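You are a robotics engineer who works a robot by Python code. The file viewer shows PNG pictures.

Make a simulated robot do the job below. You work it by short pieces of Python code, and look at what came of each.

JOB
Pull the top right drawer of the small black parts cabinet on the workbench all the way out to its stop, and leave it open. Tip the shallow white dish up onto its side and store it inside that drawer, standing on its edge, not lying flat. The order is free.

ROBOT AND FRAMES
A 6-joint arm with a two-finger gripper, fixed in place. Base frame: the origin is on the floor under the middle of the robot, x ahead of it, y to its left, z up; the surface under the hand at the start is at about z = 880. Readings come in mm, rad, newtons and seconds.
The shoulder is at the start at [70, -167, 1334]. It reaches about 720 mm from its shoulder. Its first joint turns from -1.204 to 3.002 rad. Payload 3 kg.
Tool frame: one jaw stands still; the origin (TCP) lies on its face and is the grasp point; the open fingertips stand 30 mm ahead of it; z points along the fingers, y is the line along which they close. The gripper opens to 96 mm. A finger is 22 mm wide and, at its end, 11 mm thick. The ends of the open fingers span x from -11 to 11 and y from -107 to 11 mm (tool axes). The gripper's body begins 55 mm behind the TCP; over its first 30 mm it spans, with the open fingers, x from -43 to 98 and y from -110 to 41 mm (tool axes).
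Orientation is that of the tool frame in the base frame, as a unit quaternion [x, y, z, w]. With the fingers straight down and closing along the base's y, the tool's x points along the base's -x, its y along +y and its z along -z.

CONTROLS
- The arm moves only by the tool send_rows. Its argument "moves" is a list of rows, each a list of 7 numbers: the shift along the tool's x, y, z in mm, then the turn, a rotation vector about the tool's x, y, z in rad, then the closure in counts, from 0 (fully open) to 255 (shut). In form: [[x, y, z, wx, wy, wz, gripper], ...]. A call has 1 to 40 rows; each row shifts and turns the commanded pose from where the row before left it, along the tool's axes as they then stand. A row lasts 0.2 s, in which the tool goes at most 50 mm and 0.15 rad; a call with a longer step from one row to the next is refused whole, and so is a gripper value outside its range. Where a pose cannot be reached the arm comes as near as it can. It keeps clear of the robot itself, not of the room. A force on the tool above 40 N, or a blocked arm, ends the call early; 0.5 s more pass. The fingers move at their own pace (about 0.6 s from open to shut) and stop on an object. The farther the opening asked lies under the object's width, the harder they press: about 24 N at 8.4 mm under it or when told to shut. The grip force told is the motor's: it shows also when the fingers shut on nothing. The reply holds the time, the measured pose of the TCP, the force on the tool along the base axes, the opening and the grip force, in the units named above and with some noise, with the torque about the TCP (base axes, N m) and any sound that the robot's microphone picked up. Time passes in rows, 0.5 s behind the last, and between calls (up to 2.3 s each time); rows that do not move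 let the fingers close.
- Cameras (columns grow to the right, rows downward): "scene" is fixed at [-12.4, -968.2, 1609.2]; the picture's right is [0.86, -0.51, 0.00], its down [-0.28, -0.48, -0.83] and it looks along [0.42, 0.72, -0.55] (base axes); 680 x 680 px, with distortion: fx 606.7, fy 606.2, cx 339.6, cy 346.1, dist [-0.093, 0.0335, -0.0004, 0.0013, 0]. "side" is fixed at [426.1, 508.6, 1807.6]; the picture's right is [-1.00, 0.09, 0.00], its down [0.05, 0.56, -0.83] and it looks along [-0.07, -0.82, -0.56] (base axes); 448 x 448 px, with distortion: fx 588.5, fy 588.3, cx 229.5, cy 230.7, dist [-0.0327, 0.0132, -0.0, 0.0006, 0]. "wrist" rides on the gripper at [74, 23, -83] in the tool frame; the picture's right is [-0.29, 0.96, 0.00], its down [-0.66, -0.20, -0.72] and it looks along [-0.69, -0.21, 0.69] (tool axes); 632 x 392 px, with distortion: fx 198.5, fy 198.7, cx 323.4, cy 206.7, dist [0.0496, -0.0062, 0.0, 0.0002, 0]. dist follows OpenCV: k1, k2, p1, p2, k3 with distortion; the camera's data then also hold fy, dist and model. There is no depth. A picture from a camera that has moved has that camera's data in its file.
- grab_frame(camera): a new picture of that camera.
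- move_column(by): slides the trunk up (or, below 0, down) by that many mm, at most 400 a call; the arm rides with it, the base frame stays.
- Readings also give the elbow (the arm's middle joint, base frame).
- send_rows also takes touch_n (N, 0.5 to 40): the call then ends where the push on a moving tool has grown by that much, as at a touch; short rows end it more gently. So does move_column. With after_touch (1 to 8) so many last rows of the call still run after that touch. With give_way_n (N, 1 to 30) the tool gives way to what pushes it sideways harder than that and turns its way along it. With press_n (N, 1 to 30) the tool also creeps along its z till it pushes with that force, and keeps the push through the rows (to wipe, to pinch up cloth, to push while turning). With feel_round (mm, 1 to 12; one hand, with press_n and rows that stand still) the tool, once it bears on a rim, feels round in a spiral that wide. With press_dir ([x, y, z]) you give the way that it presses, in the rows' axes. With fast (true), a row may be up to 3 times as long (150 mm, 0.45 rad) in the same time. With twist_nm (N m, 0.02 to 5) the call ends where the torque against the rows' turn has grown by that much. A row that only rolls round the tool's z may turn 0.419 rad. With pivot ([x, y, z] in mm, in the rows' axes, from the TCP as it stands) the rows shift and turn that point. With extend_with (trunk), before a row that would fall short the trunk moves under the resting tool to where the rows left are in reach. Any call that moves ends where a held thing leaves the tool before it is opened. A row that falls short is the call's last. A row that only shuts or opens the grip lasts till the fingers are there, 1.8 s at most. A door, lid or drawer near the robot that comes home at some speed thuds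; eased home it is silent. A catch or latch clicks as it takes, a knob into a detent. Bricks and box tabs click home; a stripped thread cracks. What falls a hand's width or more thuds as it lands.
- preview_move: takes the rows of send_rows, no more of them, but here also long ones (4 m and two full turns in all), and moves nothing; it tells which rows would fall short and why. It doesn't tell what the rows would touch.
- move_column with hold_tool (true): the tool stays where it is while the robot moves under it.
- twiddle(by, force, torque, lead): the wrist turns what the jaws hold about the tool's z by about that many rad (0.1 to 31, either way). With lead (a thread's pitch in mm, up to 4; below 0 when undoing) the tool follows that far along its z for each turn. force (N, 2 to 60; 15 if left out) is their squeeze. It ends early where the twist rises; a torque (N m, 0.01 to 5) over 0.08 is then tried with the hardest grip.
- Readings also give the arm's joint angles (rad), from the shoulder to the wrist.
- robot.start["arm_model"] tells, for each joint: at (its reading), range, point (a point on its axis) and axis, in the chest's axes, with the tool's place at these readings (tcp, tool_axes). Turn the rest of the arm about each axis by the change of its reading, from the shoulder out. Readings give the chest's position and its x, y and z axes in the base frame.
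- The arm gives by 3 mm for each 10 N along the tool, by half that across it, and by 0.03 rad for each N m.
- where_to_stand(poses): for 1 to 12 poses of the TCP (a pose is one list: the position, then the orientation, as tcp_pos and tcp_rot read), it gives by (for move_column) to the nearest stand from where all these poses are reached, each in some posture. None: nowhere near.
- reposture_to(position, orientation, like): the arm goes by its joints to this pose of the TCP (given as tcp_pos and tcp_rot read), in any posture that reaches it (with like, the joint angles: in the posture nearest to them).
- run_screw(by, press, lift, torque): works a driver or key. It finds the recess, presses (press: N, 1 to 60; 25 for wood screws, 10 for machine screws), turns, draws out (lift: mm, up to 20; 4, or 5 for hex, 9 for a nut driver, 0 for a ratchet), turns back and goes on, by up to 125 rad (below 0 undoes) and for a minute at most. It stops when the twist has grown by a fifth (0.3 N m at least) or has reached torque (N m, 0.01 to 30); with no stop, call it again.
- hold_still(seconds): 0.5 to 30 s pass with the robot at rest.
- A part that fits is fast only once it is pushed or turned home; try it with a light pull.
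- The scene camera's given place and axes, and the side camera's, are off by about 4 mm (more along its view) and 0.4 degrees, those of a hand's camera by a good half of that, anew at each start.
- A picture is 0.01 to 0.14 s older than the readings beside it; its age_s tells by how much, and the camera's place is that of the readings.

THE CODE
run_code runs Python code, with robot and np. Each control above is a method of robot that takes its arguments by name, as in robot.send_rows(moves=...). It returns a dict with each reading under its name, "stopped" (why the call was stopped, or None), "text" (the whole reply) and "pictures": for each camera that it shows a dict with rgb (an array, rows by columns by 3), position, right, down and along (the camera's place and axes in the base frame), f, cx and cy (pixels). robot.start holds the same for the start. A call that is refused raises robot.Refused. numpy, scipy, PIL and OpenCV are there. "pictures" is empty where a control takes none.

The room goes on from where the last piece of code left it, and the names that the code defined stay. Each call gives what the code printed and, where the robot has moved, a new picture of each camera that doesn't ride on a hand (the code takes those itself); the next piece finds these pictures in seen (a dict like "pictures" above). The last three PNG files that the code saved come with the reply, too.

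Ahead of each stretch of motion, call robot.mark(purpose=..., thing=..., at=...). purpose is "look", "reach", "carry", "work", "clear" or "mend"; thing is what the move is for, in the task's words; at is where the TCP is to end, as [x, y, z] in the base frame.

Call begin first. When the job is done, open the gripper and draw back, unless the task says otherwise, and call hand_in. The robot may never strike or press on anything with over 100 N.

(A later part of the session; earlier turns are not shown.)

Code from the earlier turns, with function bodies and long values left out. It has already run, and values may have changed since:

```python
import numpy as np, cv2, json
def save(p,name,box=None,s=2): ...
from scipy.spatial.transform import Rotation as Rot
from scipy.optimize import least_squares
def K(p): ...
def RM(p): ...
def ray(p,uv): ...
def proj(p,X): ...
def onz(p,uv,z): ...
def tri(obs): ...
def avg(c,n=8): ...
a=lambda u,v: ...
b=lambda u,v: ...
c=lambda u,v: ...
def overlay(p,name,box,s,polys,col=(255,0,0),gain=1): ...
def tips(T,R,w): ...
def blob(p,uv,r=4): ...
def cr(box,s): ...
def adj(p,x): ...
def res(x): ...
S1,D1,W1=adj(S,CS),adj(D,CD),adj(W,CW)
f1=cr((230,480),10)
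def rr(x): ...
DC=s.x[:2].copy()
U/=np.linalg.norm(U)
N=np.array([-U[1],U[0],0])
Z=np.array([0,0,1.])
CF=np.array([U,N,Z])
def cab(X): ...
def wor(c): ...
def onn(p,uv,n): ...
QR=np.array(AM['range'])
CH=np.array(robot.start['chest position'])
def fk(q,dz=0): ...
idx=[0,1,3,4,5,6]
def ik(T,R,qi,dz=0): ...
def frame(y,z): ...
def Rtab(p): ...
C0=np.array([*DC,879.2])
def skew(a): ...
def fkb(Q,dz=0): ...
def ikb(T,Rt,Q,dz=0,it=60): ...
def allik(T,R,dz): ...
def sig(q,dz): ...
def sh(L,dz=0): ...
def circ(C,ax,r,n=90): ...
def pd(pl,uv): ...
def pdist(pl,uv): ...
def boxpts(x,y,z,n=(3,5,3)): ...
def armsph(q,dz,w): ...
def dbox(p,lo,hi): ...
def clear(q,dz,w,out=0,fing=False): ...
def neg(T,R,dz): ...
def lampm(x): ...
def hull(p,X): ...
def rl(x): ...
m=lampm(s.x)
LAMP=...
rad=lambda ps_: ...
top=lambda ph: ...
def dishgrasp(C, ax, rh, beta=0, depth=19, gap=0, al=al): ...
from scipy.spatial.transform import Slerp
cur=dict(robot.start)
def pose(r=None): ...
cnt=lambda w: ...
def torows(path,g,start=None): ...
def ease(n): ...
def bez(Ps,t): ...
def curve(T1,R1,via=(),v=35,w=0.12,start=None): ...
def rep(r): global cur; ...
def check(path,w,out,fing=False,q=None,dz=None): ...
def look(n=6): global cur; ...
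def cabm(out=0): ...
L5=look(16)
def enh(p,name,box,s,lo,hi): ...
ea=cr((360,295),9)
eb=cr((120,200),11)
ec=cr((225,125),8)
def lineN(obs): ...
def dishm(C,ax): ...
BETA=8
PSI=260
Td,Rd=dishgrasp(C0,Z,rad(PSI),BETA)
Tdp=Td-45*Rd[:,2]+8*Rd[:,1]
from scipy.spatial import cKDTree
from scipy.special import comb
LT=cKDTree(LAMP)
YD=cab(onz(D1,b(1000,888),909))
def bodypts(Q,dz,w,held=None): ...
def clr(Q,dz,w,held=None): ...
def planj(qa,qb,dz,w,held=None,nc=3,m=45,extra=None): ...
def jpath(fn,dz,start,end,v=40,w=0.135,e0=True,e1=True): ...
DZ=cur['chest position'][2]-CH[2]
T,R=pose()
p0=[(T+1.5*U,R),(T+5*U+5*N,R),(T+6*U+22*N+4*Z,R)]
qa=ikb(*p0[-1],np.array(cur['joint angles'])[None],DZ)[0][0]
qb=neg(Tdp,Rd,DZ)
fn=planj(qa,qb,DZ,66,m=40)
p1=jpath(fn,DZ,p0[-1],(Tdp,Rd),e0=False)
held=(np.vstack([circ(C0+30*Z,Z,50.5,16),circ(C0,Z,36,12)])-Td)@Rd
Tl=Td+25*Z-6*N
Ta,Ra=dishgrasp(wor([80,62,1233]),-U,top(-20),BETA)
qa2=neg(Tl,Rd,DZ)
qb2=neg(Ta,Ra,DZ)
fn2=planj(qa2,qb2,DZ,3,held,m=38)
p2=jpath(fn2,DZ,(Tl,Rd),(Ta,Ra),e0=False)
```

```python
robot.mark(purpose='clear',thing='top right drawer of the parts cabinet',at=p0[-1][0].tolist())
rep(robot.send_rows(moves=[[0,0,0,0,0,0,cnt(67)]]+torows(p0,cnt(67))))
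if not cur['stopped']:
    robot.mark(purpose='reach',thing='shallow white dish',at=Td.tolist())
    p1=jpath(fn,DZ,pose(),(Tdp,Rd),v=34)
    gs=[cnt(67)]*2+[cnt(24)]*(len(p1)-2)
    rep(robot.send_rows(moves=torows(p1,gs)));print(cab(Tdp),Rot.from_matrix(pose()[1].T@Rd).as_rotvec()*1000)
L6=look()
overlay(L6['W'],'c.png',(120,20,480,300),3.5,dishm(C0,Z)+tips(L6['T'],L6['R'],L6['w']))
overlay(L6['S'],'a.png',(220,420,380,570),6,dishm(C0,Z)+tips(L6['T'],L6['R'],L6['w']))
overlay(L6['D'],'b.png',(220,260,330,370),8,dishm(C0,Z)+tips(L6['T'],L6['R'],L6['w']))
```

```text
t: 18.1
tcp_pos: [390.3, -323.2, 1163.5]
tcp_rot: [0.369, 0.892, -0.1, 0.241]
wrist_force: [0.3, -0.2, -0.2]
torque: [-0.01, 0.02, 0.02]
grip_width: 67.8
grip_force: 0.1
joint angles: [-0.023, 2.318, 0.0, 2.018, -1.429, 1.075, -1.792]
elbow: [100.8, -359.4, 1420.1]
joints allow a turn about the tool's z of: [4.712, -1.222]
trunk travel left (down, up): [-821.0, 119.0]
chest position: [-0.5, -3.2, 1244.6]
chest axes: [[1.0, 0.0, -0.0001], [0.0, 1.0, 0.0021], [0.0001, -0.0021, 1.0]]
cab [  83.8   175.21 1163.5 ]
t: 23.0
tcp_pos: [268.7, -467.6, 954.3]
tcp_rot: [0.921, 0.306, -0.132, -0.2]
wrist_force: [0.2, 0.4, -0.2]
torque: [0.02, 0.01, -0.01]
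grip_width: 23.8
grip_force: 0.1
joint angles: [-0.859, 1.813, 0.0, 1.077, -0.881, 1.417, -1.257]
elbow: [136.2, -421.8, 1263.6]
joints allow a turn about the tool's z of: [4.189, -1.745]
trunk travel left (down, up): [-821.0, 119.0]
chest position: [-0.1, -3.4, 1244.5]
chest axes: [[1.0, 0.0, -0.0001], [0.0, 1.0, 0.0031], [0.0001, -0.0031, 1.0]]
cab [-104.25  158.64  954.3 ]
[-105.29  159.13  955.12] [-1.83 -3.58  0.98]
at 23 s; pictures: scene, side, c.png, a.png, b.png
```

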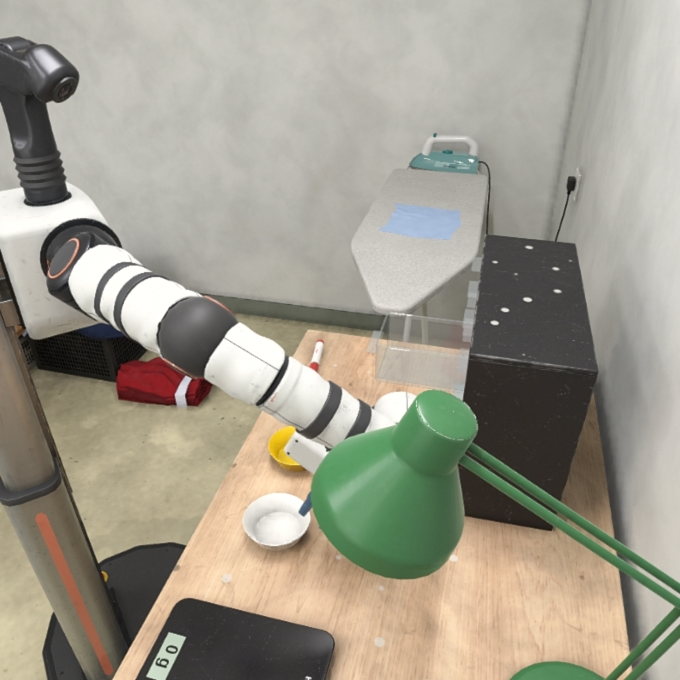

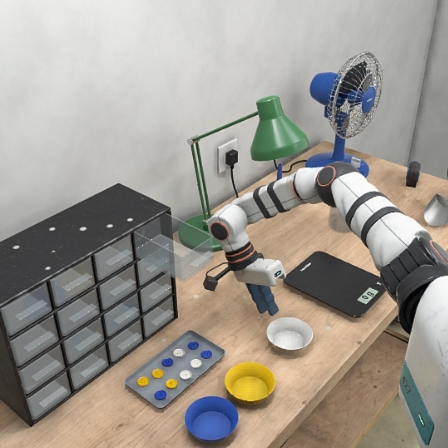

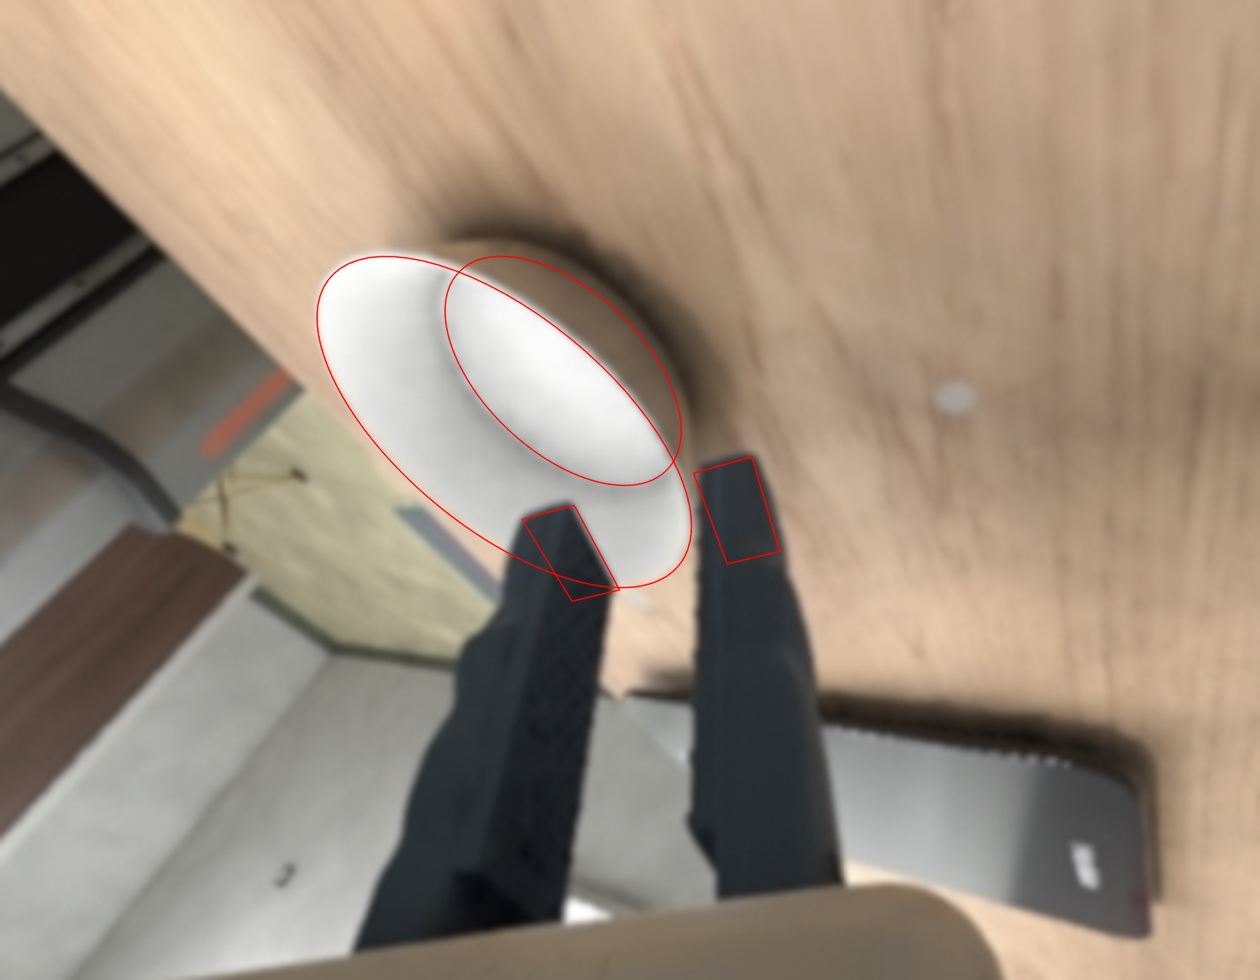

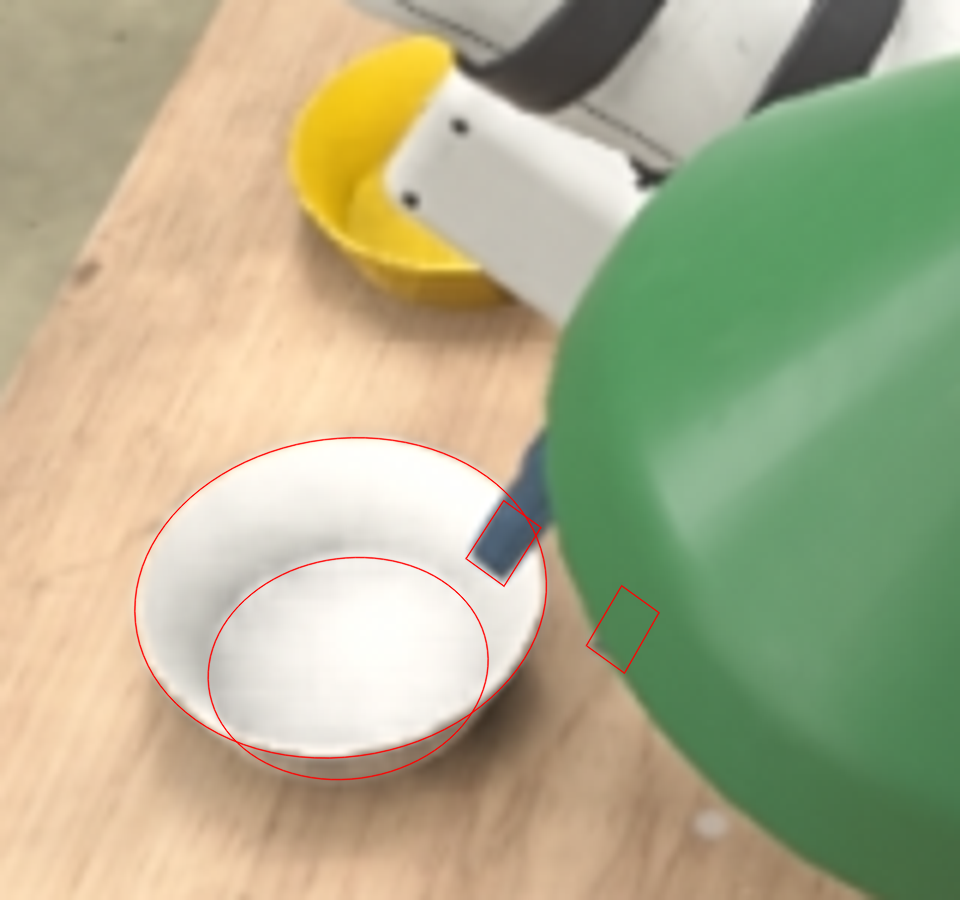

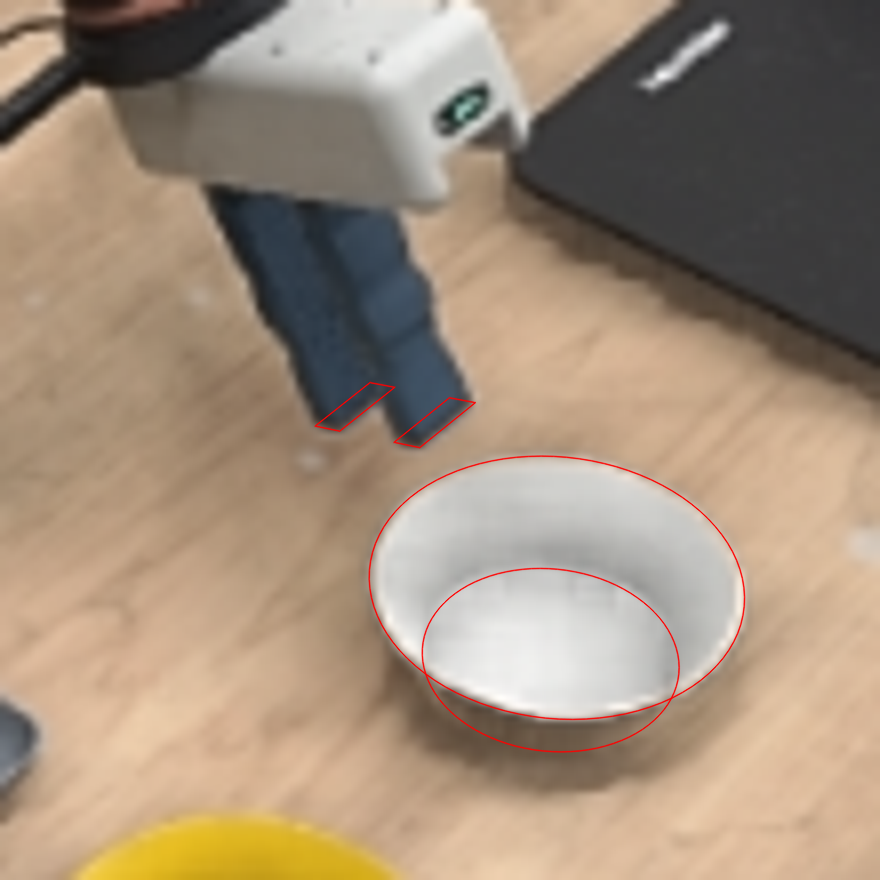

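```python
def edgefit(p,curve3d,sign,chan=2,rng_=3.5,keep=None):
    uv=proj(p,curve3d);tn=np.gradient(uv,axis=0);nr=np.c_[tn[:,1],-tn[:,0]];nr/=np.linalg.norm(nr,axis=1)[:,None]
    if ((uv-uv.mean(0))*nr).sum()<0: nr=-nr
    from scipy.ndimage import map_coordinates
    g_=np.asarray(p['rgb'],float)[...,chan];ss=np.linspace(-rng_,rng_,57);out=[]
    for u_,n_ in zip(uv[:-1],nr[:-1]):
        if keep and not keep(u_): continue
        P_=u_+ss[:,None]*n_;pr=map_coordinates(g_,[P_[:,1],P_[:,0]],order=3);d=sign*np.gradient(pr,ss);i=d.argmax()
        if d[i]>8 and 2<i<54: out.append((p,P_[i]))
    return out
rc=circ(C0+30*Z,Z,50.5,48)
ob=edgefit(L6['W'],rc,-1)+edgefit(S1,rc,-1,rng_=2)+edgefit(D1,rc,-1,rng_=2)
def rr(x):
    cc=circ(x[:3],Z,x[3]);H={}
    return [pdist(H.setdefault(id(p),proj(p,cc)),uv) for p,uv in ob]
s=least_squares(rr,[*DC,909,50.5],loss='soft_l1',f_scale=0.3);print(len(ob),s.x,np.std(s.fun));RIM=s.x
e6=cr((120,20),3.5)
for zz in [879.2,881]:
    print(zz,[round(np.linalg.norm(onz(L6['W'],e6(*q),zz)[:2]-RIM[:2]),1) for q in [(490,237),(560,252),(620,292),(670,360),(690,420)]],[round(np.linalg.norm(onz(S1,f1(*q),zz)[:2]-RIM[:2]),1) for q in [(440,712),(560,690),(340,685)]])
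save(L6['W'],'c.png',(200,70,340,200),8)
Cb=np.array([*RIM[:2],879.2])
overlay(L6['W'],'b.png',(200,70,340,200),8,[circ(RIM[:3],Z,RIM[3]),circ(Cb,Z,36.5)],gain=1.3)
```

```text
135 [ 213.36 -405.13  908.71   50.34] 0.5376971094272486
879.2 [np.float64(37.6), np.float64(37.6), np.float64(37.8), np.float64(36.8), np.float64(37.2)] [np.float64(36.5), np.float64(35.2), np.float64(36.5)]
881 [np.float64(38.5), np.float64(39.2), np.float64(39.6), np.float64(38.4), np.float64(38.1)] [np.float64(37.9), np.float64(36.6), np.float64(37.6)]
at 23 s; pictures: c.png, b.png
```

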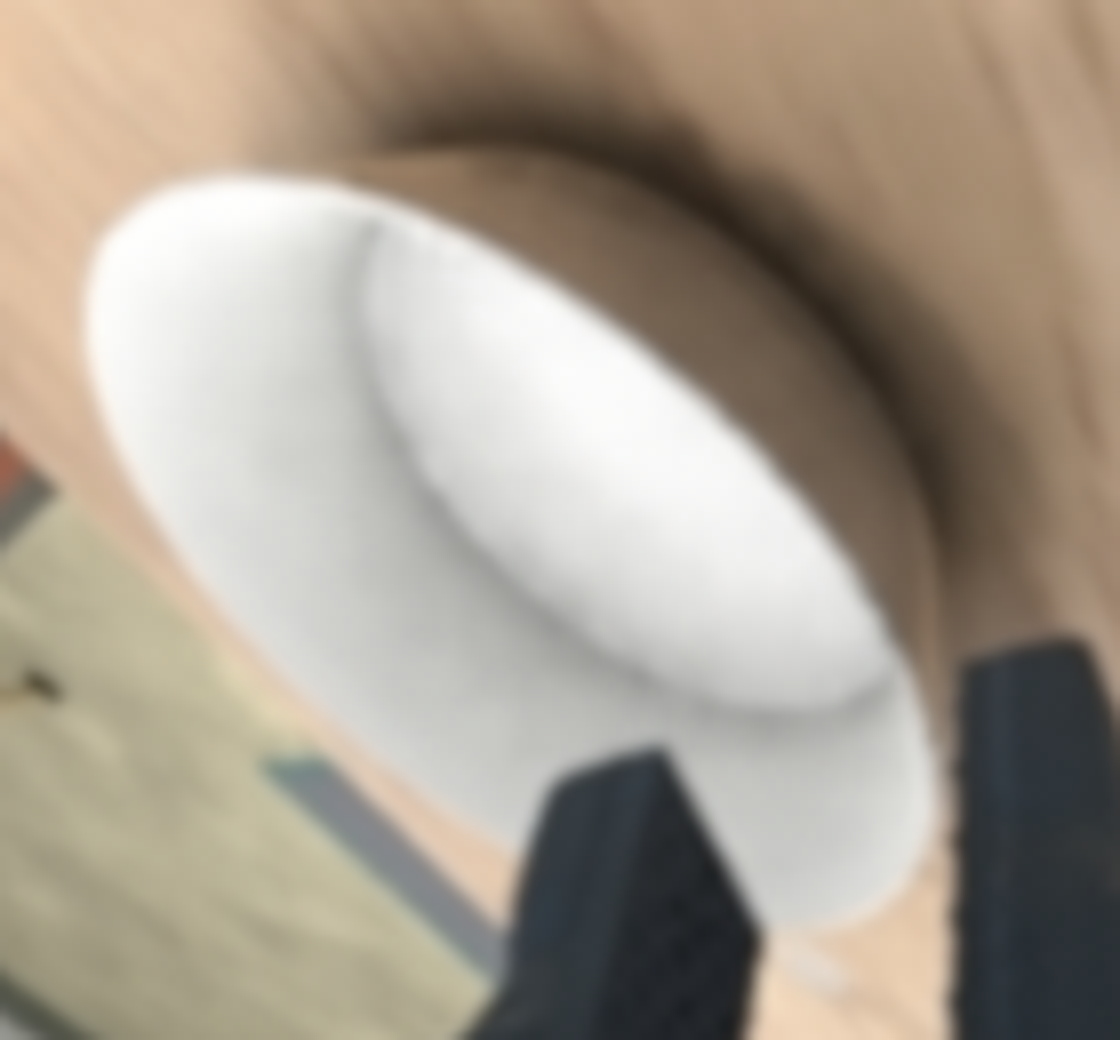

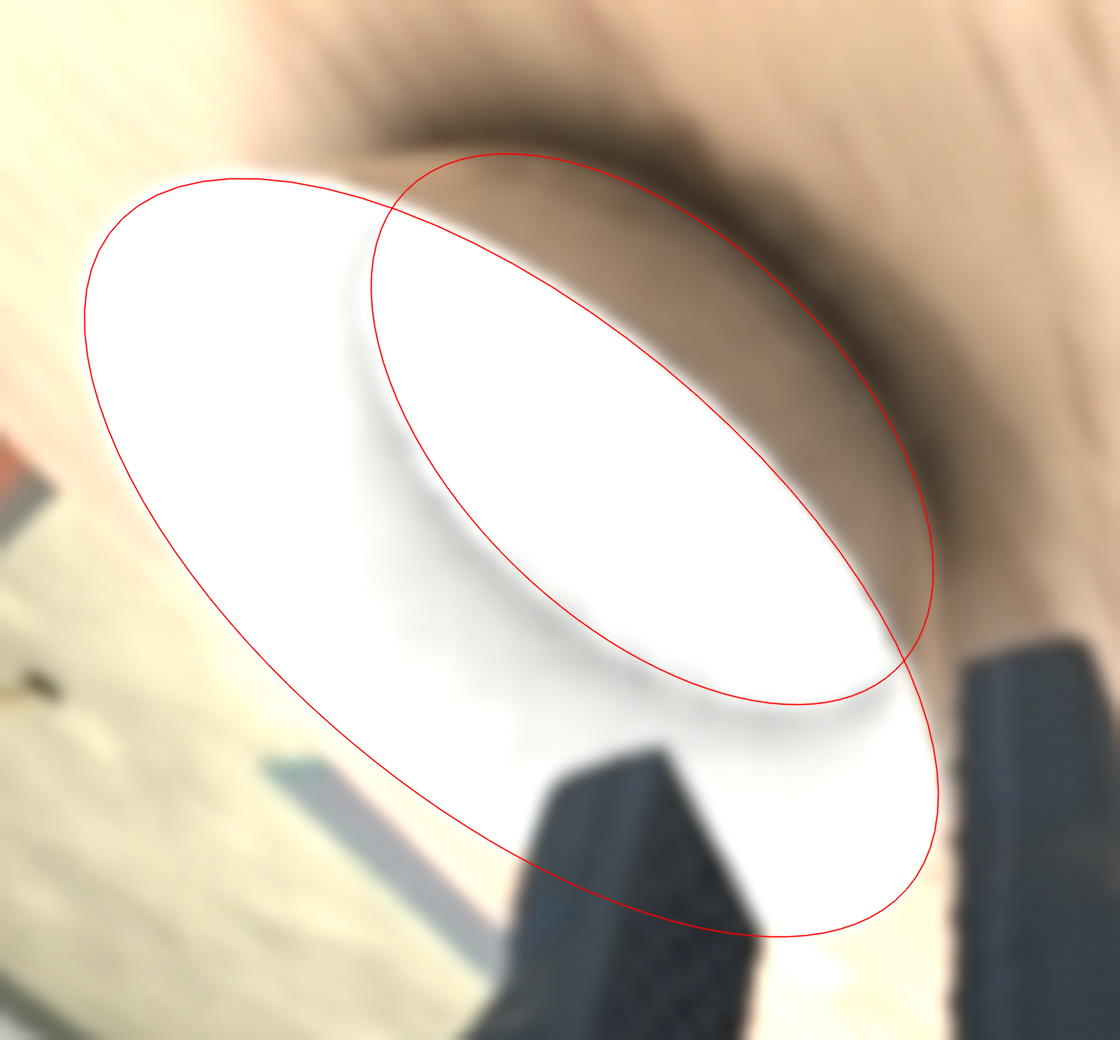

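```python
AL=np.radians(24)
C0=np.array([*RIM[:2],878.8])
Td,Rd=dishgrasp(C0,Z,rad(PSI),BETA,depth=19,gap=0.3,al=AL)
T,R=pose();sl=Slerp([0,1],Rot.from_matrix([R,Rd]))
print(Rd.T@(T-Td))
path=[(Td-d*Rd[:,2]+u*Rd[:,1],sl(t).as_matrix()) for d,u,t in [(38,8.5,.25),(26,6.5,.6),(14,4.5,.9),(6,2.8,1),(1.5,1.2,1),(0,0,1)]]
check(path,20,124,True)
rep(robot.send_rows(moves=torows(path,[cnt(24)]*2+[cnt(16)]*4)+[[0,0,0,0,0,0,255]]));print(cab(Td))
def dishm(C,ax): return [circ(C+30*np.array(ax),ax,50.3),circ(C,ax,37.3)]
L7=look()
overlay(L7['W'],'c.png',(120,20,480,300),3.5,dishm(C0,Z))
overlay(L7['S'],'a.png',(220,420,380,570),6,dishm(C0,Z))
```

```text
[  0.66  10.79 -44.47]
-0.87 1.80 1.09 -0.89 1.39 -1.25 e0.0 s-0.16 {'cab': (68, 'wrist'), 'drawer': (41, 'wrist'), 'lamp': (65, 'fore'), 'bench': (38, 'finger')}
-0.84 1.77 1.13 -0.95 1.36 -1.22 e0.0 s-0.14 {'cab': (75, 'wrist'), 'drawer': (41, 'wrist'), 'lamp': (72, 'fore'), 'bench': (27, 'finger')}
-0.82 1.73 1.17 -0.99 1.33 -1.18 e0.0 s-0.13 {'cab': (82, 'wrist'), 'drawer': (41, 'wrist'), 'lamp': (78, 'fore'), 'bench': (17, 'finger')}
-0.82 1.72 1.19 -1.02 1.31 -1.17 e0.0 s-0.12 {'cab': (87, 'wrist'), 'drawer': (42, 'wrist'), 'lamp': (82, 'fore'), 'bench': (11, 'finger')}
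-0.82 1.71 1.20 -1.03 1.30 -1.16 e0.0 s-0.11 {'cab': (90, 'wrist'), 'drawer': (42, 'wrist'), 'lamp': (84, 'fore'), 'bench': (7, 'finger')}
-0.81 1.70 1.21 -1.05 1.31 -1.15 e0.0 s-0.11 {'cab': (91, 'wrist'), 'drawer': (42, 'wrist'), 'lamp': (86, 'fore'), 'bench': (7, 'finger')}
t: 25.2
tcp_pos: [247.8, -447.6, 919.4]
tcp_rot: [0.926, 0.305, -0.128, -0.18]
wrist_force: [-0.8, 1.6, 2.3]
torque: [0.15, 0.0, 0.01]
grip_width: 6.2
grip_force: 23.4
joint angles: [-0.77, 1.676, 0.0, 1.218, -1.087, 1.328, -1.127]
elbow: [111.3, -428.4, 1245.1]
joints allow a turn about the tool's z of: [4.014, -1.745]
trunk travel left (down, up): [-821.0, 119.0]
chest position: [-0.1, -3.6, 1244.0]
chest axes: [[1.0, 0.0, 0.0], [0.0, 1.0, 0.0025], [0.0, -0.0025, 1.0]]
cab [-104.96  187.56  919.4 ]
[-106.18  187.13  918.54]
at 25 s; pictures: scene, side, c.png, a.png
```

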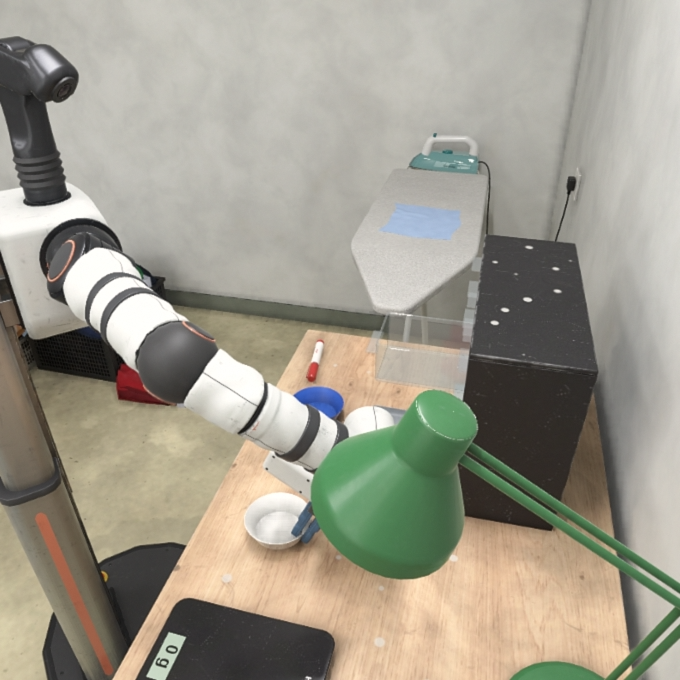

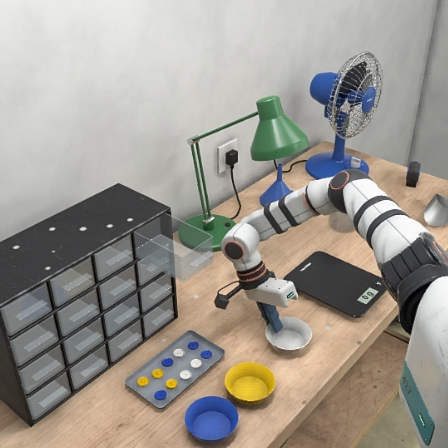

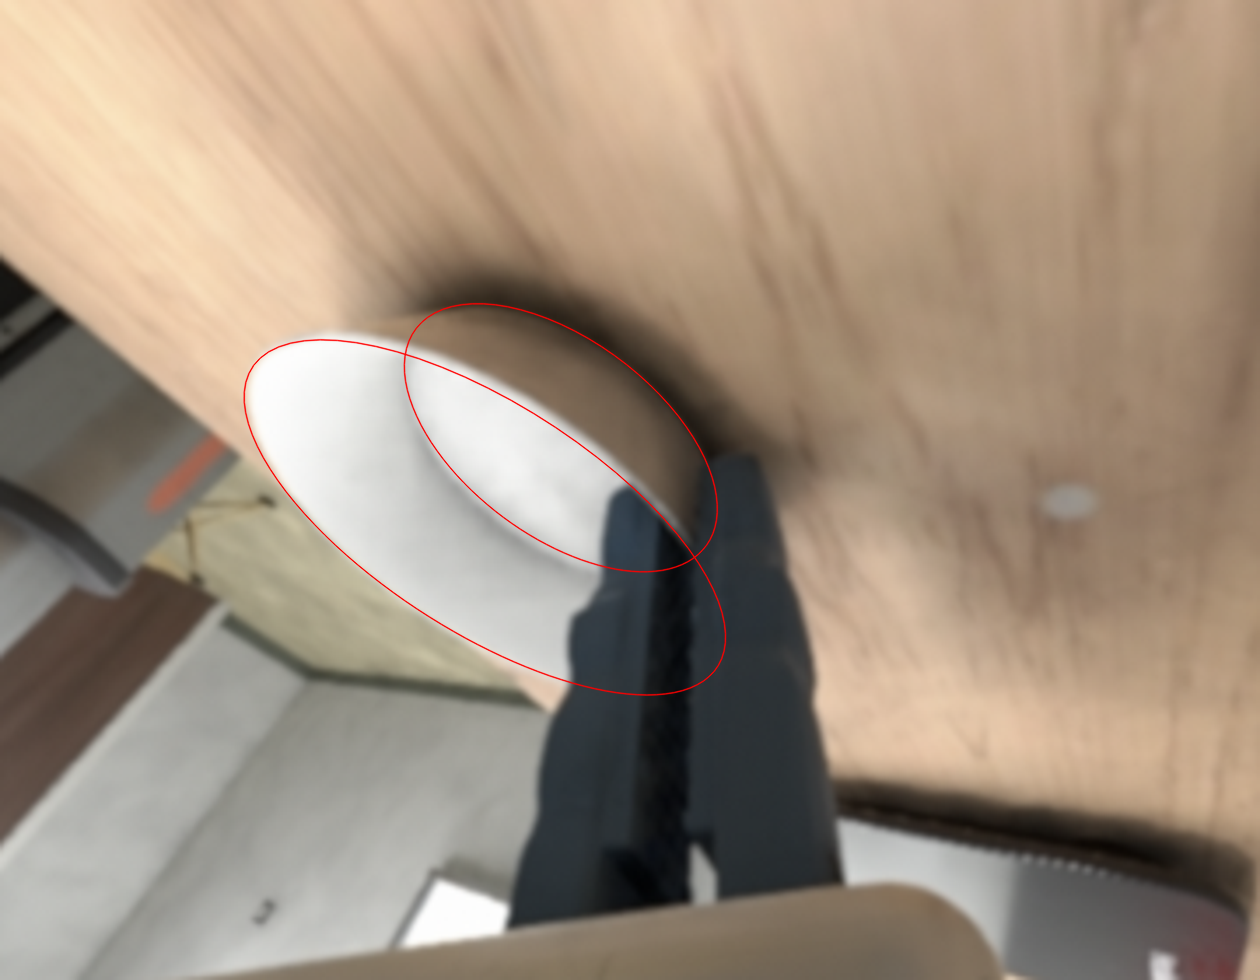

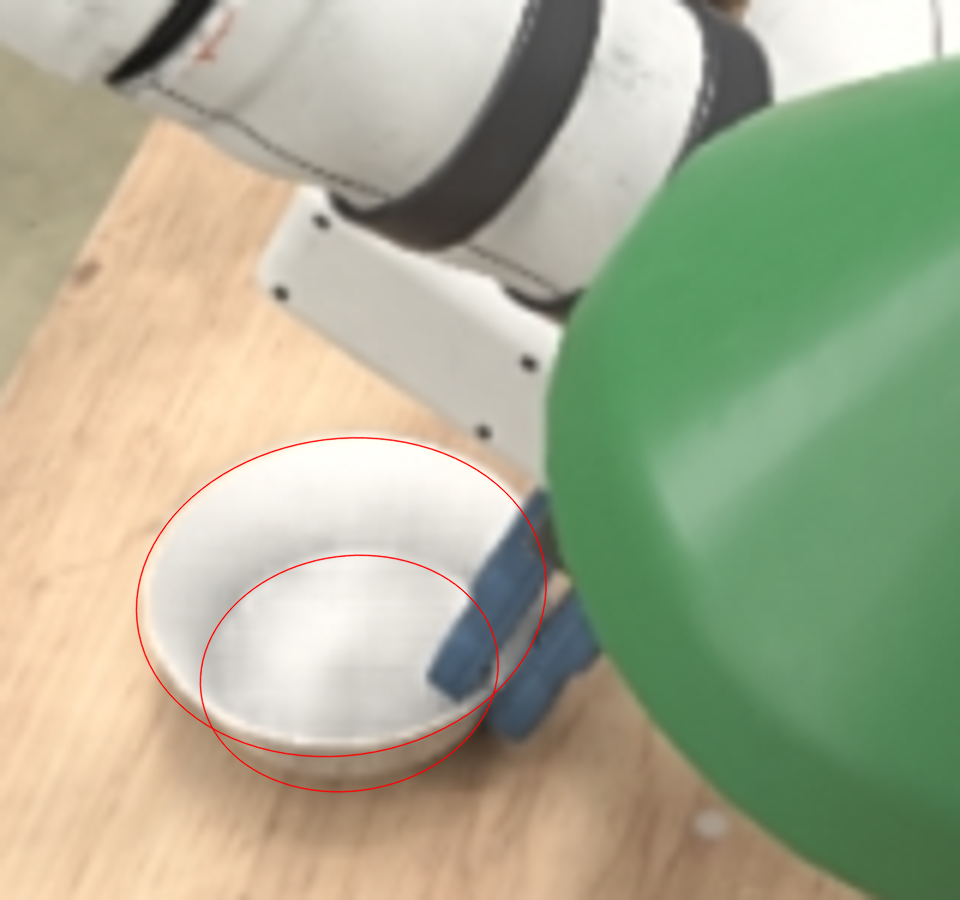

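```python
def dark(p,uv,r=3,th=115):
    u,v=int(round(uv[0])),int(round(uv[1]));w=np.asarray(p['rgb'])[v-r:v+r+1,u-r:u+r+1].reshape(-1,3)
    return ((w[:,0]<th)&(w[:,2]>w[:,0]+6)).any()
def fitdish(views,Cr,ax,its=(4,2.5,2),keeps=None):
    for rg in its:
        ob=[]
        for i,p in enumerate(views): ob+=edgefit(p,circ(Cr,ax,50.3,60),-1,rng_=rg,keep=lambda u_:not dark(p,u_) and (keeps is None or keeps[i](u_)))
        def rr(x):
            cc=circ(x[:3],Rot.from_rotvec(x[3:]*1e-2).apply(ax),50.3);H={id(p):proj(p,cc) for p in views}
            return np.r_[[pdist(H[id(p)],uv) for p,uv in ob],x[3:]@ax]
        s=least_squares(rr,np.r_[Cr,0,0,0],loss='cauchy',f_scale=0.5);Cr=s.x[:3];ax=Rot.from_rotvec(s.x[3:]*1e-2).apply(ax)
    print('n',[sum(p is q for q,_ in ob) for p in views],'med',np.median(np.abs(s.fun)));return Cr,ax
Cr,ax=fitdish([L7['W'],L7['S'],L7['D']],C0+30*Z,Z);print(cab(Cr),np.degrees(CF@ax))
hC=L7['R'].T@(Cr-30*ax-L7['T']);hA=L7['R'].T@ax;print(hC,hA)
def placepose(C,ph=-20,axw=-U):
    _,R=dishgrasp(C,-U,top(ph),BETA,al=AL);v=R@hA;k_=np.cross(v,axw);R=Rot.from_rotvec(k_/np.linalg.norm(k_)*np.arcsin(np.linalg.norm(k_))).as_matrix()@R
    return C-R@hC,R
held=np.vstack([circ(hC+30*hA,hA,50.5,16),circ(hC,hA,37.5,12)])
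T,R=pose()
pl=[(T+6*Z,R),(T+20*Z-5*N-3*U,R)]
Ta,Ra=placepose(wor([76,63,1240]))
qa2=neg(*pl[-1],DZ);qb2=neg(Ta,Ra,DZ);print(qa2,qb2,neg(*placepose(wor([93,63,1160])),DZ))
fn2=planj(qa2,qb2,DZ,6,held,m=38)
p2=jpath(fn2,DZ,pl[-1],(Ta,Ra),v=32,w=0.13,e0=False)
print(len(p2),robot.preview_move(moves=torows(pl+p2,255))['text'])
check(pl+p2,6,124,True)
print(clr(fn2(np.linspace(0,1,15)),DZ,6,held)[0].T)
```

```text
n [35, 44, 50] med 0.20889187250238167
[-98.59 240.15 909.7 ] [ 1.74 -0.07 57.27]
[  4.24 -31.75  57.87] [-0.1  -0.42 -0.9 ]
None [-0.28  1.89  0.    0.9  -0.02  1.46 -2.8 ] [-0.32  1.76  0.    1.05 -0.09  1.28 -2.9 ]
Traceback (most recent call last):
  File "code26", line 24, in <module>
    fn2=planj(qa2,qb2,DZ,6,held,m=38)
  File "code21", line 23, in planj
    ca,sa,_,_=clr(np.array([qa,qb]),dz,w,held)
                  ~~~~~~~~^^^^^^^^^
ValueError: setting an array element with a sequence. The requested array has an inhomogeneous shape after 1 dimensions. The detected shape was (2,) + inhomogeneous part.
at 25 s; pictures: none, as the robot has not moved
```

```python
qn=np.array(cur['joint angles']);DZ=cur['chest position'][2]-CH[2];print(fk(qn,DZ)[0]-T,sig(qn,DZ))
pl=[(T+6*Z-3*N,R),(T+20*Z-14*N-3*U,R)]
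qa2=neg(*pl[-1],DZ);print(qa2)
fn2=planj(qa2,qb2,DZ,6,held,m=38)
p2=jpath(fn2,DZ,pl[-1],(Ta,Ra),v=32,w=0.13,e0=False)
print(len(p2),robot.preview_move(moves=torows(pl+p2,255))['text'])
check(pl+p2,6,124,True)
for pp in p2: print(cab(pp[0]))
print(clr(fn2(np.linspace(0,1,15)),DZ,6,held)[0].T)
```

```text
[-0.14  1.1   1.17] -0.09312818563744761
[-0.75  1.7   0.    1.15 -1.06  1.39 -1.17]
Traceback (most recent call last):
  File "code27", line 7, in <module>
    print(len(p2),robot.preview_move(moves=torows(pl+p2,255))['text'])
                  ~~~~~~~~~~~~~~~~~~^^^^^^^^^^^^^^^^^^^^^^^^^
Refused: the rows must be a list of 1 to 40 entries
at 25 s; pictures: none, as the robot has not moved
```

```python
print(fn2(np.linspace(0,1,8)))
def planj(qa,qb,dz,w,held=None,nc=3,m=45,init=None):
    ts=np.linspace(0,1,36);d=nc+1;Bm=lambda ts:np.stack([comb(d,i)*ts**i*(1-ts)**(d-i) for i in range(d+1)],1)
    ca,sa,_,_=clr(np.array([qa,qb]),dz,w,held)
    need=np.minimum(m,np.minimum(ca[0]+ts[:,None]*150,ca[1]+(1-ts)[:,None]*60))
    def ctrl(x):
        C=np.zeros((nc,7));C[:,idx]=x.reshape(nc,6);return np.vstack([qa,C,qb])
    def f(x):
        Q=Bm(ts)@ctrl(x);c_,sg,t,R=clr(Q,dz,w,held)
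        return np.r_[np.diff(Q,axis=0).ravel()*3,np.diff(t,axis=0).ravel()/50,np.maximum(need-c_,0).ravel()/10,np.maximum(sg+0.12,0)*15,np.maximum(QR[idx,0]+0.1-Q[:,idx],0).ravel()*10,np.maximum(Q[:,idx]-QR[idx,1]+0.1,0).ravel()*10]
    x0=least_squares(lambda x:(Bm(np.linspace(0,1,len(init)+2)[1:-1])@ctrl(x))[:,idx].ravel()-np.ravel(init),np.zeros(nc*6)).x
    s=least_squares(lambda d_:f(x0+d_),np.zeros(nc*6),x_scale=0.1,max_nfev=100);print(s.cost)
    return lambda ts:Bm(np.asarray(ts))@ctrl(x0+s.x)
init=[[-0.74,1.91,0.91,-1.14,1.68,-1.37],[-0.63,1.97,0.73,-1.13,1.80,-1.58],[-0.46,1.98,0.62,-0.97,1.85,-1.85],[-0.32,1.98,0.58,-0.71,1.82,-2.13],[-0.24,1.97,0.68,-0.33,1.67,-2.48]]
fn2=planj(qa2,qb2,DZ,6,held,m=38,init=init)
p2=jpath(fn2,DZ,pl[-1],(Ta,Ra),v=32,w=0.13,e0=False)
print(len(p2),robot.preview_move(moves=torows(pl+p2,255))['text'])
check(pl+p2,6,124,True)
for pp in p2: print(cab(pp[0]))
print(clr(fn2(np.linspace(0,1,15)),DZ,6,held)[0].T)
```

```text
[[-0.75  1.7   0.    1.15 -1.06  1.39 -1.17]
 [-0.88  1.96  0.    0.85 -1.49  1.47 -1.46]
 [-0.88  2.17  0.    0.67 -1.79  1.43 -2.12]
 [-0.72  2.23  0.    0.6  -1.73  1.38 -2.68]
 [-0.45  2.13  0.    0.64 -1.27  1.37 -2.91]
 [-0.17  1.93  0.    0.74 -0.55  1.42 -2.79]
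 [-0.04  1.77  0.    0.85  0.05  1.48 -2.59]
 [-0.28  1.89  0.    0.9  -0.02  1.46 -2.8 ]]
2.4403571971659854
23 every row is in reach
-0.78 1.69 1.20 -1.06 1.34 -1.15 e0.0 s-0.10 {'cab': (88, 'wrist'), 'drawer': (41, 'wrist'), 'lamp': (83, 'fore'), 'bench': (13, 'finger')}
-0.75 1.70 1.15 -1.06 1.39 -1.17 e0.0 s-0.11 {'cab': (81, 'wrist'), 'drawer': (43, 'wrist'), 'lamp': (72, 'fore'), 'bench': (27, 'finger')}
-0.77 1.78 1.09 -1.08 1.47 -1.22 e0.0 s-0.14 {'cab': (69, 'wrist'), 'drawer': (41, 'wrist'), 'lamp': (59, 'fore'), 'bench': (48, 'finger')}
-0.77 1.84 1.02 -1.11 1.54 -1.28 e0.0 s-0.16 {'cab': (59, 'wrist'), 'drawer': (40, 'wrist'), 'lamp': (47, 'wrist'), 'bench': (71, 'finger')}
-0.76 1.88 0.96 -1.13 1.60 -1.34 e0.0 s-0.18 {'cab': (50, 'wrist'), 'drawer': (39, 'wrist'), 'lamp': (39, 'wrist'), 'bench': (96, 'finger')}
-0.74 1.92 0.89 -1.15 1.66 -1.41 e0.0 s-0.18 {'cab': (46, 'wrist'), 'drawer': (43, 'wrist'), 'lamp': (37, 'wrist'), 'bench': (123, 'finger')}
-0.70 1.95 0.82 -1.16 1.71 -1.48 e0.0 s-0.18 {'cab': (53, 'cam'), 'drawer': (40, 'cam'), 'lamp': (39, 'wrist'), 'bench': (152, 'finger')}
-0.64 1.97 0.75 -1.15 1.76 -1.58 e0.0 s-0.18 {'cab': (49, 'cam'), 'drawer': (40, 'cam'), 'lamp': (47, 'wrist'), 'bench': (181, 'finger')}
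-0.58 1.98 0.69 -1.11 1.80 -1.68 e0.0 s-0.17 {'cab': (45, 'cam'), 'drawer': (39, 'cam'), 'lamp': (51, 'wrist'), 'bench': (209, 'finger')}
-0.52 1.98 0.65 -1.06 1.82 -1.77 e0.0 s-0.16 {'cab': (52, 'cam'), 'drawer': (50, 'cam'), 'lamp': (44, 'wrist'), 'bench': (231, 'finger')}
-0.47 1.98 0.63 -1.00 1.82 -1.84 e0.0 s-0.16 {'cab': (68, 'cam'), 'drawer': (68, 'cam'), 'lamp': (40, 'wrist'), 'bench': (249, 'finger')}
-0.44 1.98 0.61 -0.94 1.83 -1.92 e0.0 s-0.16 {'cab': (87, 'cam'), 'drawer': (87, 'cam'), 'lamp': (38, 'wrist'), 'bench': (263, 'finger')}
-0.40 1.98 0.60 -0.87 1.82 -1.98 e0.0 s-0.15 {'cab': (107, 'cam'), 'drawer': (104, 'finger'), 'lamp': (38, 'wrist'), 'bench': (278, 'finger')}
-0.37 1.98 0.59 -0.80 1.82 -2.05 e0.0 s-0.15 {'cab': (102, 'finger'), 'drawer': (90, 'finger'), 'lamp': (38, 'wrist'), 'bench': (292, 'finger')}
-0.34 1.98 0.59 -0.74 1.81 -2.11 e0.0 s-0.15 {'cab': (90, 'finger'), 'drawer': (79, 'finger'), 'lamp': (39, 'wrist'), 'bench': (304, 'finger')}
-0.32 1.97 0.59 -0.66 1.79 -2.18 e0.0 s-0.15 {'cab': (83, 'finger'), 'drawer': (73, 'finger'), 'lamp': (39, 'wrist'), 'bench': (316, 'finger')}
-0.30 1.97 0.60 -0.59 1.77 -2.24 e0.0 s-0.15 {'cab': (78, 'finger'), 'drawer': (72, 'finger'), 'lamp': (40, 'wrist'), 'bench': (329, 'finger')}
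-0.28 1.97 0.62 -0.52 1.75 -2.31 e0.0 s-0.15 {'cab': (75, 'finger'), 'drawer': (76, 'finger'), 'lamp': (40, 'wrist'), 'bench': (336, 'upper')}
-0.27 1.96 0.63 -0.44 1.73 -2.37 e0.0 s-0.15 {'cab': (79, 'finger'), 'drawer': (78, 'finger'), 'lamp': (41, 'wrist'), 'bench': (336, 'upper')}
-0.26 1.95 0.66 -0.36 1.69 -2.44 e0.0 s-0.15 {'cab': (85, 'finger'), 'drawer': (80, 'finger'), 'lamp': (41, 'wrist'), 'bench': (336, 'upper')}
-0.25 1.95 0.69 -0.28 1.66 -2.51 e0.0 s-0.15 {'cab': (90, 'finger'), 'drawer': (85, 'finger'), 'lamp': (42, 'wrist'), 'bench': (335, 'upper')}
-0.25 1.94 0.74 -0.20 1.61 -2.59 e0.0 s-0.15 {'cab': (95, 'finger'), 'drawer': (92, 'finger'), 'lamp': (45, 'wrist'), 'bench': (334, 'upper')}
-0.26 1.92 0.80 -0.11 1.55 -2.68 e0.0 s-0.16 {'cab': (98, 'finger'), 'drawer': (96, 'finger'), 'lamp': (52, 'wrist'), 'bench': (333, 'upper')}
-0.27 1.90 0.86 -0.05 1.49 -2.76 e0.0 s-0.16 {'cab': (95, 'finger'), 'drawer': (93, 'finger'), 'lamp': (60, 'wrist'), 'bench': (332, 'upper')}
-0.28 1.89 0.89 -0.02 1.46 -2.80 e0.0 s-0.17 {'cab': (88, 'body'), 'drawer': (80, 'body'), 'lamp': (63, 'wrist'), 'bench': (331, 'upper')}
[-126.54  159.8   960.19]
[-140.67  144.98  983.61]
[-150.87  130.21 1009.04]
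[-157.58  116.31 1036.06]
[-160.83  103.78 1064.36]
[-159.99   92.84 1093.47]
[-154.16   83.72 1121.46]
[-145.82   77.4  1142.43]
[-136.37   72.45 1159.55]
[-126.19   68.23 1174.82]
[-115.5    64.54 1189.14]
[-104.42   61.29 1202.96]
[ -93.06   58.47 1216.5 ]
[ -81.46   56.08 1229.83]
[ -69.64   54.11 1242.93]
[ -57.58   52.53 1255.71]
[ -45.2    51.31 1267.94]
[ -32.37   50.38 1279.31]
[ -18.79   49.62 1289.22]
[  -3.93   48.89 1296.64]
[  13.4    48.06 1299.33]
[  27.81   47.52 1295.66]
[  36.43   47.42 1290.66]
[[ 68.5   54.33  43.32  40.14  43.29  39.81  38.28  57.81  92.55  86.73  69.34  51.9   41.2   36.38  25.95]
 [ 40.95  38.46  37.12  42.43  38.11  37.91  41.01  64.76  87.76  66.25  51.94  41.07  29.35  31.29  21.28]
 [ 72.08  54.02  40.05  36.96  41.12  48.91  48.42  40.6   37.96  38.49  39.59  40.28  41.79  48.87  62.31]
 [ -1.42  25.51  57.09  90.29 122.86 153.68 180.53 200.18 216.5  233.88 253.73 275.57 292.52 299.29 289.28]]
at 25 s; pictures: scene, side
```

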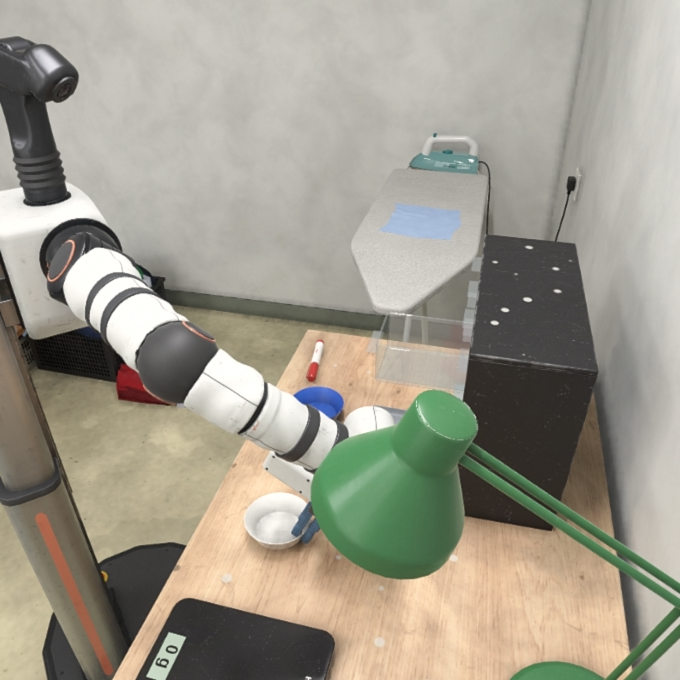

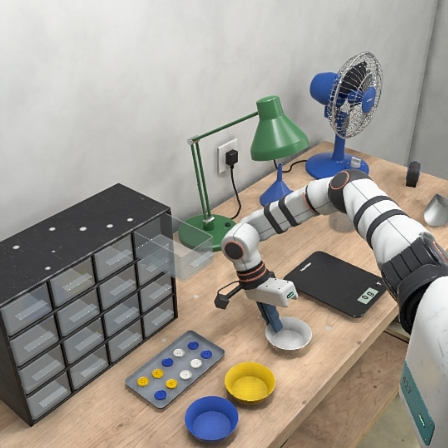

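```python
robot.mark(purpose='carry',thing='shallow white dish',at=placepose(wor([93,63,1160]))[0].tolist())
rep(robot.send_rows(moves=torows(pl+p2,255)));print(cab(Ta))
L8=look()
T,R=pose();C=T+R@hC;ax=R@hA
def drawerm(): return [wor([[7,0,1166.5],[7,122,1166.5],[94.5,122,1166.5],[94.5,0,1166.5]]),wor([[9,-22,1110],[9,120,1110],[93,120,1110],[93,-22,1110]])]
overlay(L8['W'],'c.png',(100,20,460,300),3.5,dishm(C,ax)+drawerm())
overlay(L8['S'],'a.png',(320,170,520,410),4,dishm(C,ax)+drawerm())
overlay(L8['D'],'b.png',(100,130,260,300),6,dishm(C,ax)+drawerm())
```

```text
t: 30.7
tcp_pos: [445.2, -446.7, 1292.8]
tcp_rot: [0.428, 0.729, 0.521, 0.118]
wrist_force: [-0.4, -0.3, -0.9]
torque: [0.02, 0.02, -0.01]
grip_width: 6.2
grip_force: 23.3
joint angles: [-0.222, 1.874, 0.0, 0.929, -0.075, 1.436, -2.775]
elbow: [114.5, -416.0, 1317.0]
joints allow a turn about the tool's z of: [5.76, -0.175]
trunk travel left (down, up): [-821.0, 119.0]
chest position: [-0.4, -3.4, 1243.8]
chest axes: [[1.0, 0.0, -0.0004], [0.0, 1.0, 0.0031], [0.0004, -0.0031, 1.0]]
cab [  35.59   48.95 1292.8 ]
[  36.43   47.42 1290.66]
at 31 s; pictures: scene, side, c.png, a.png, b.png
```

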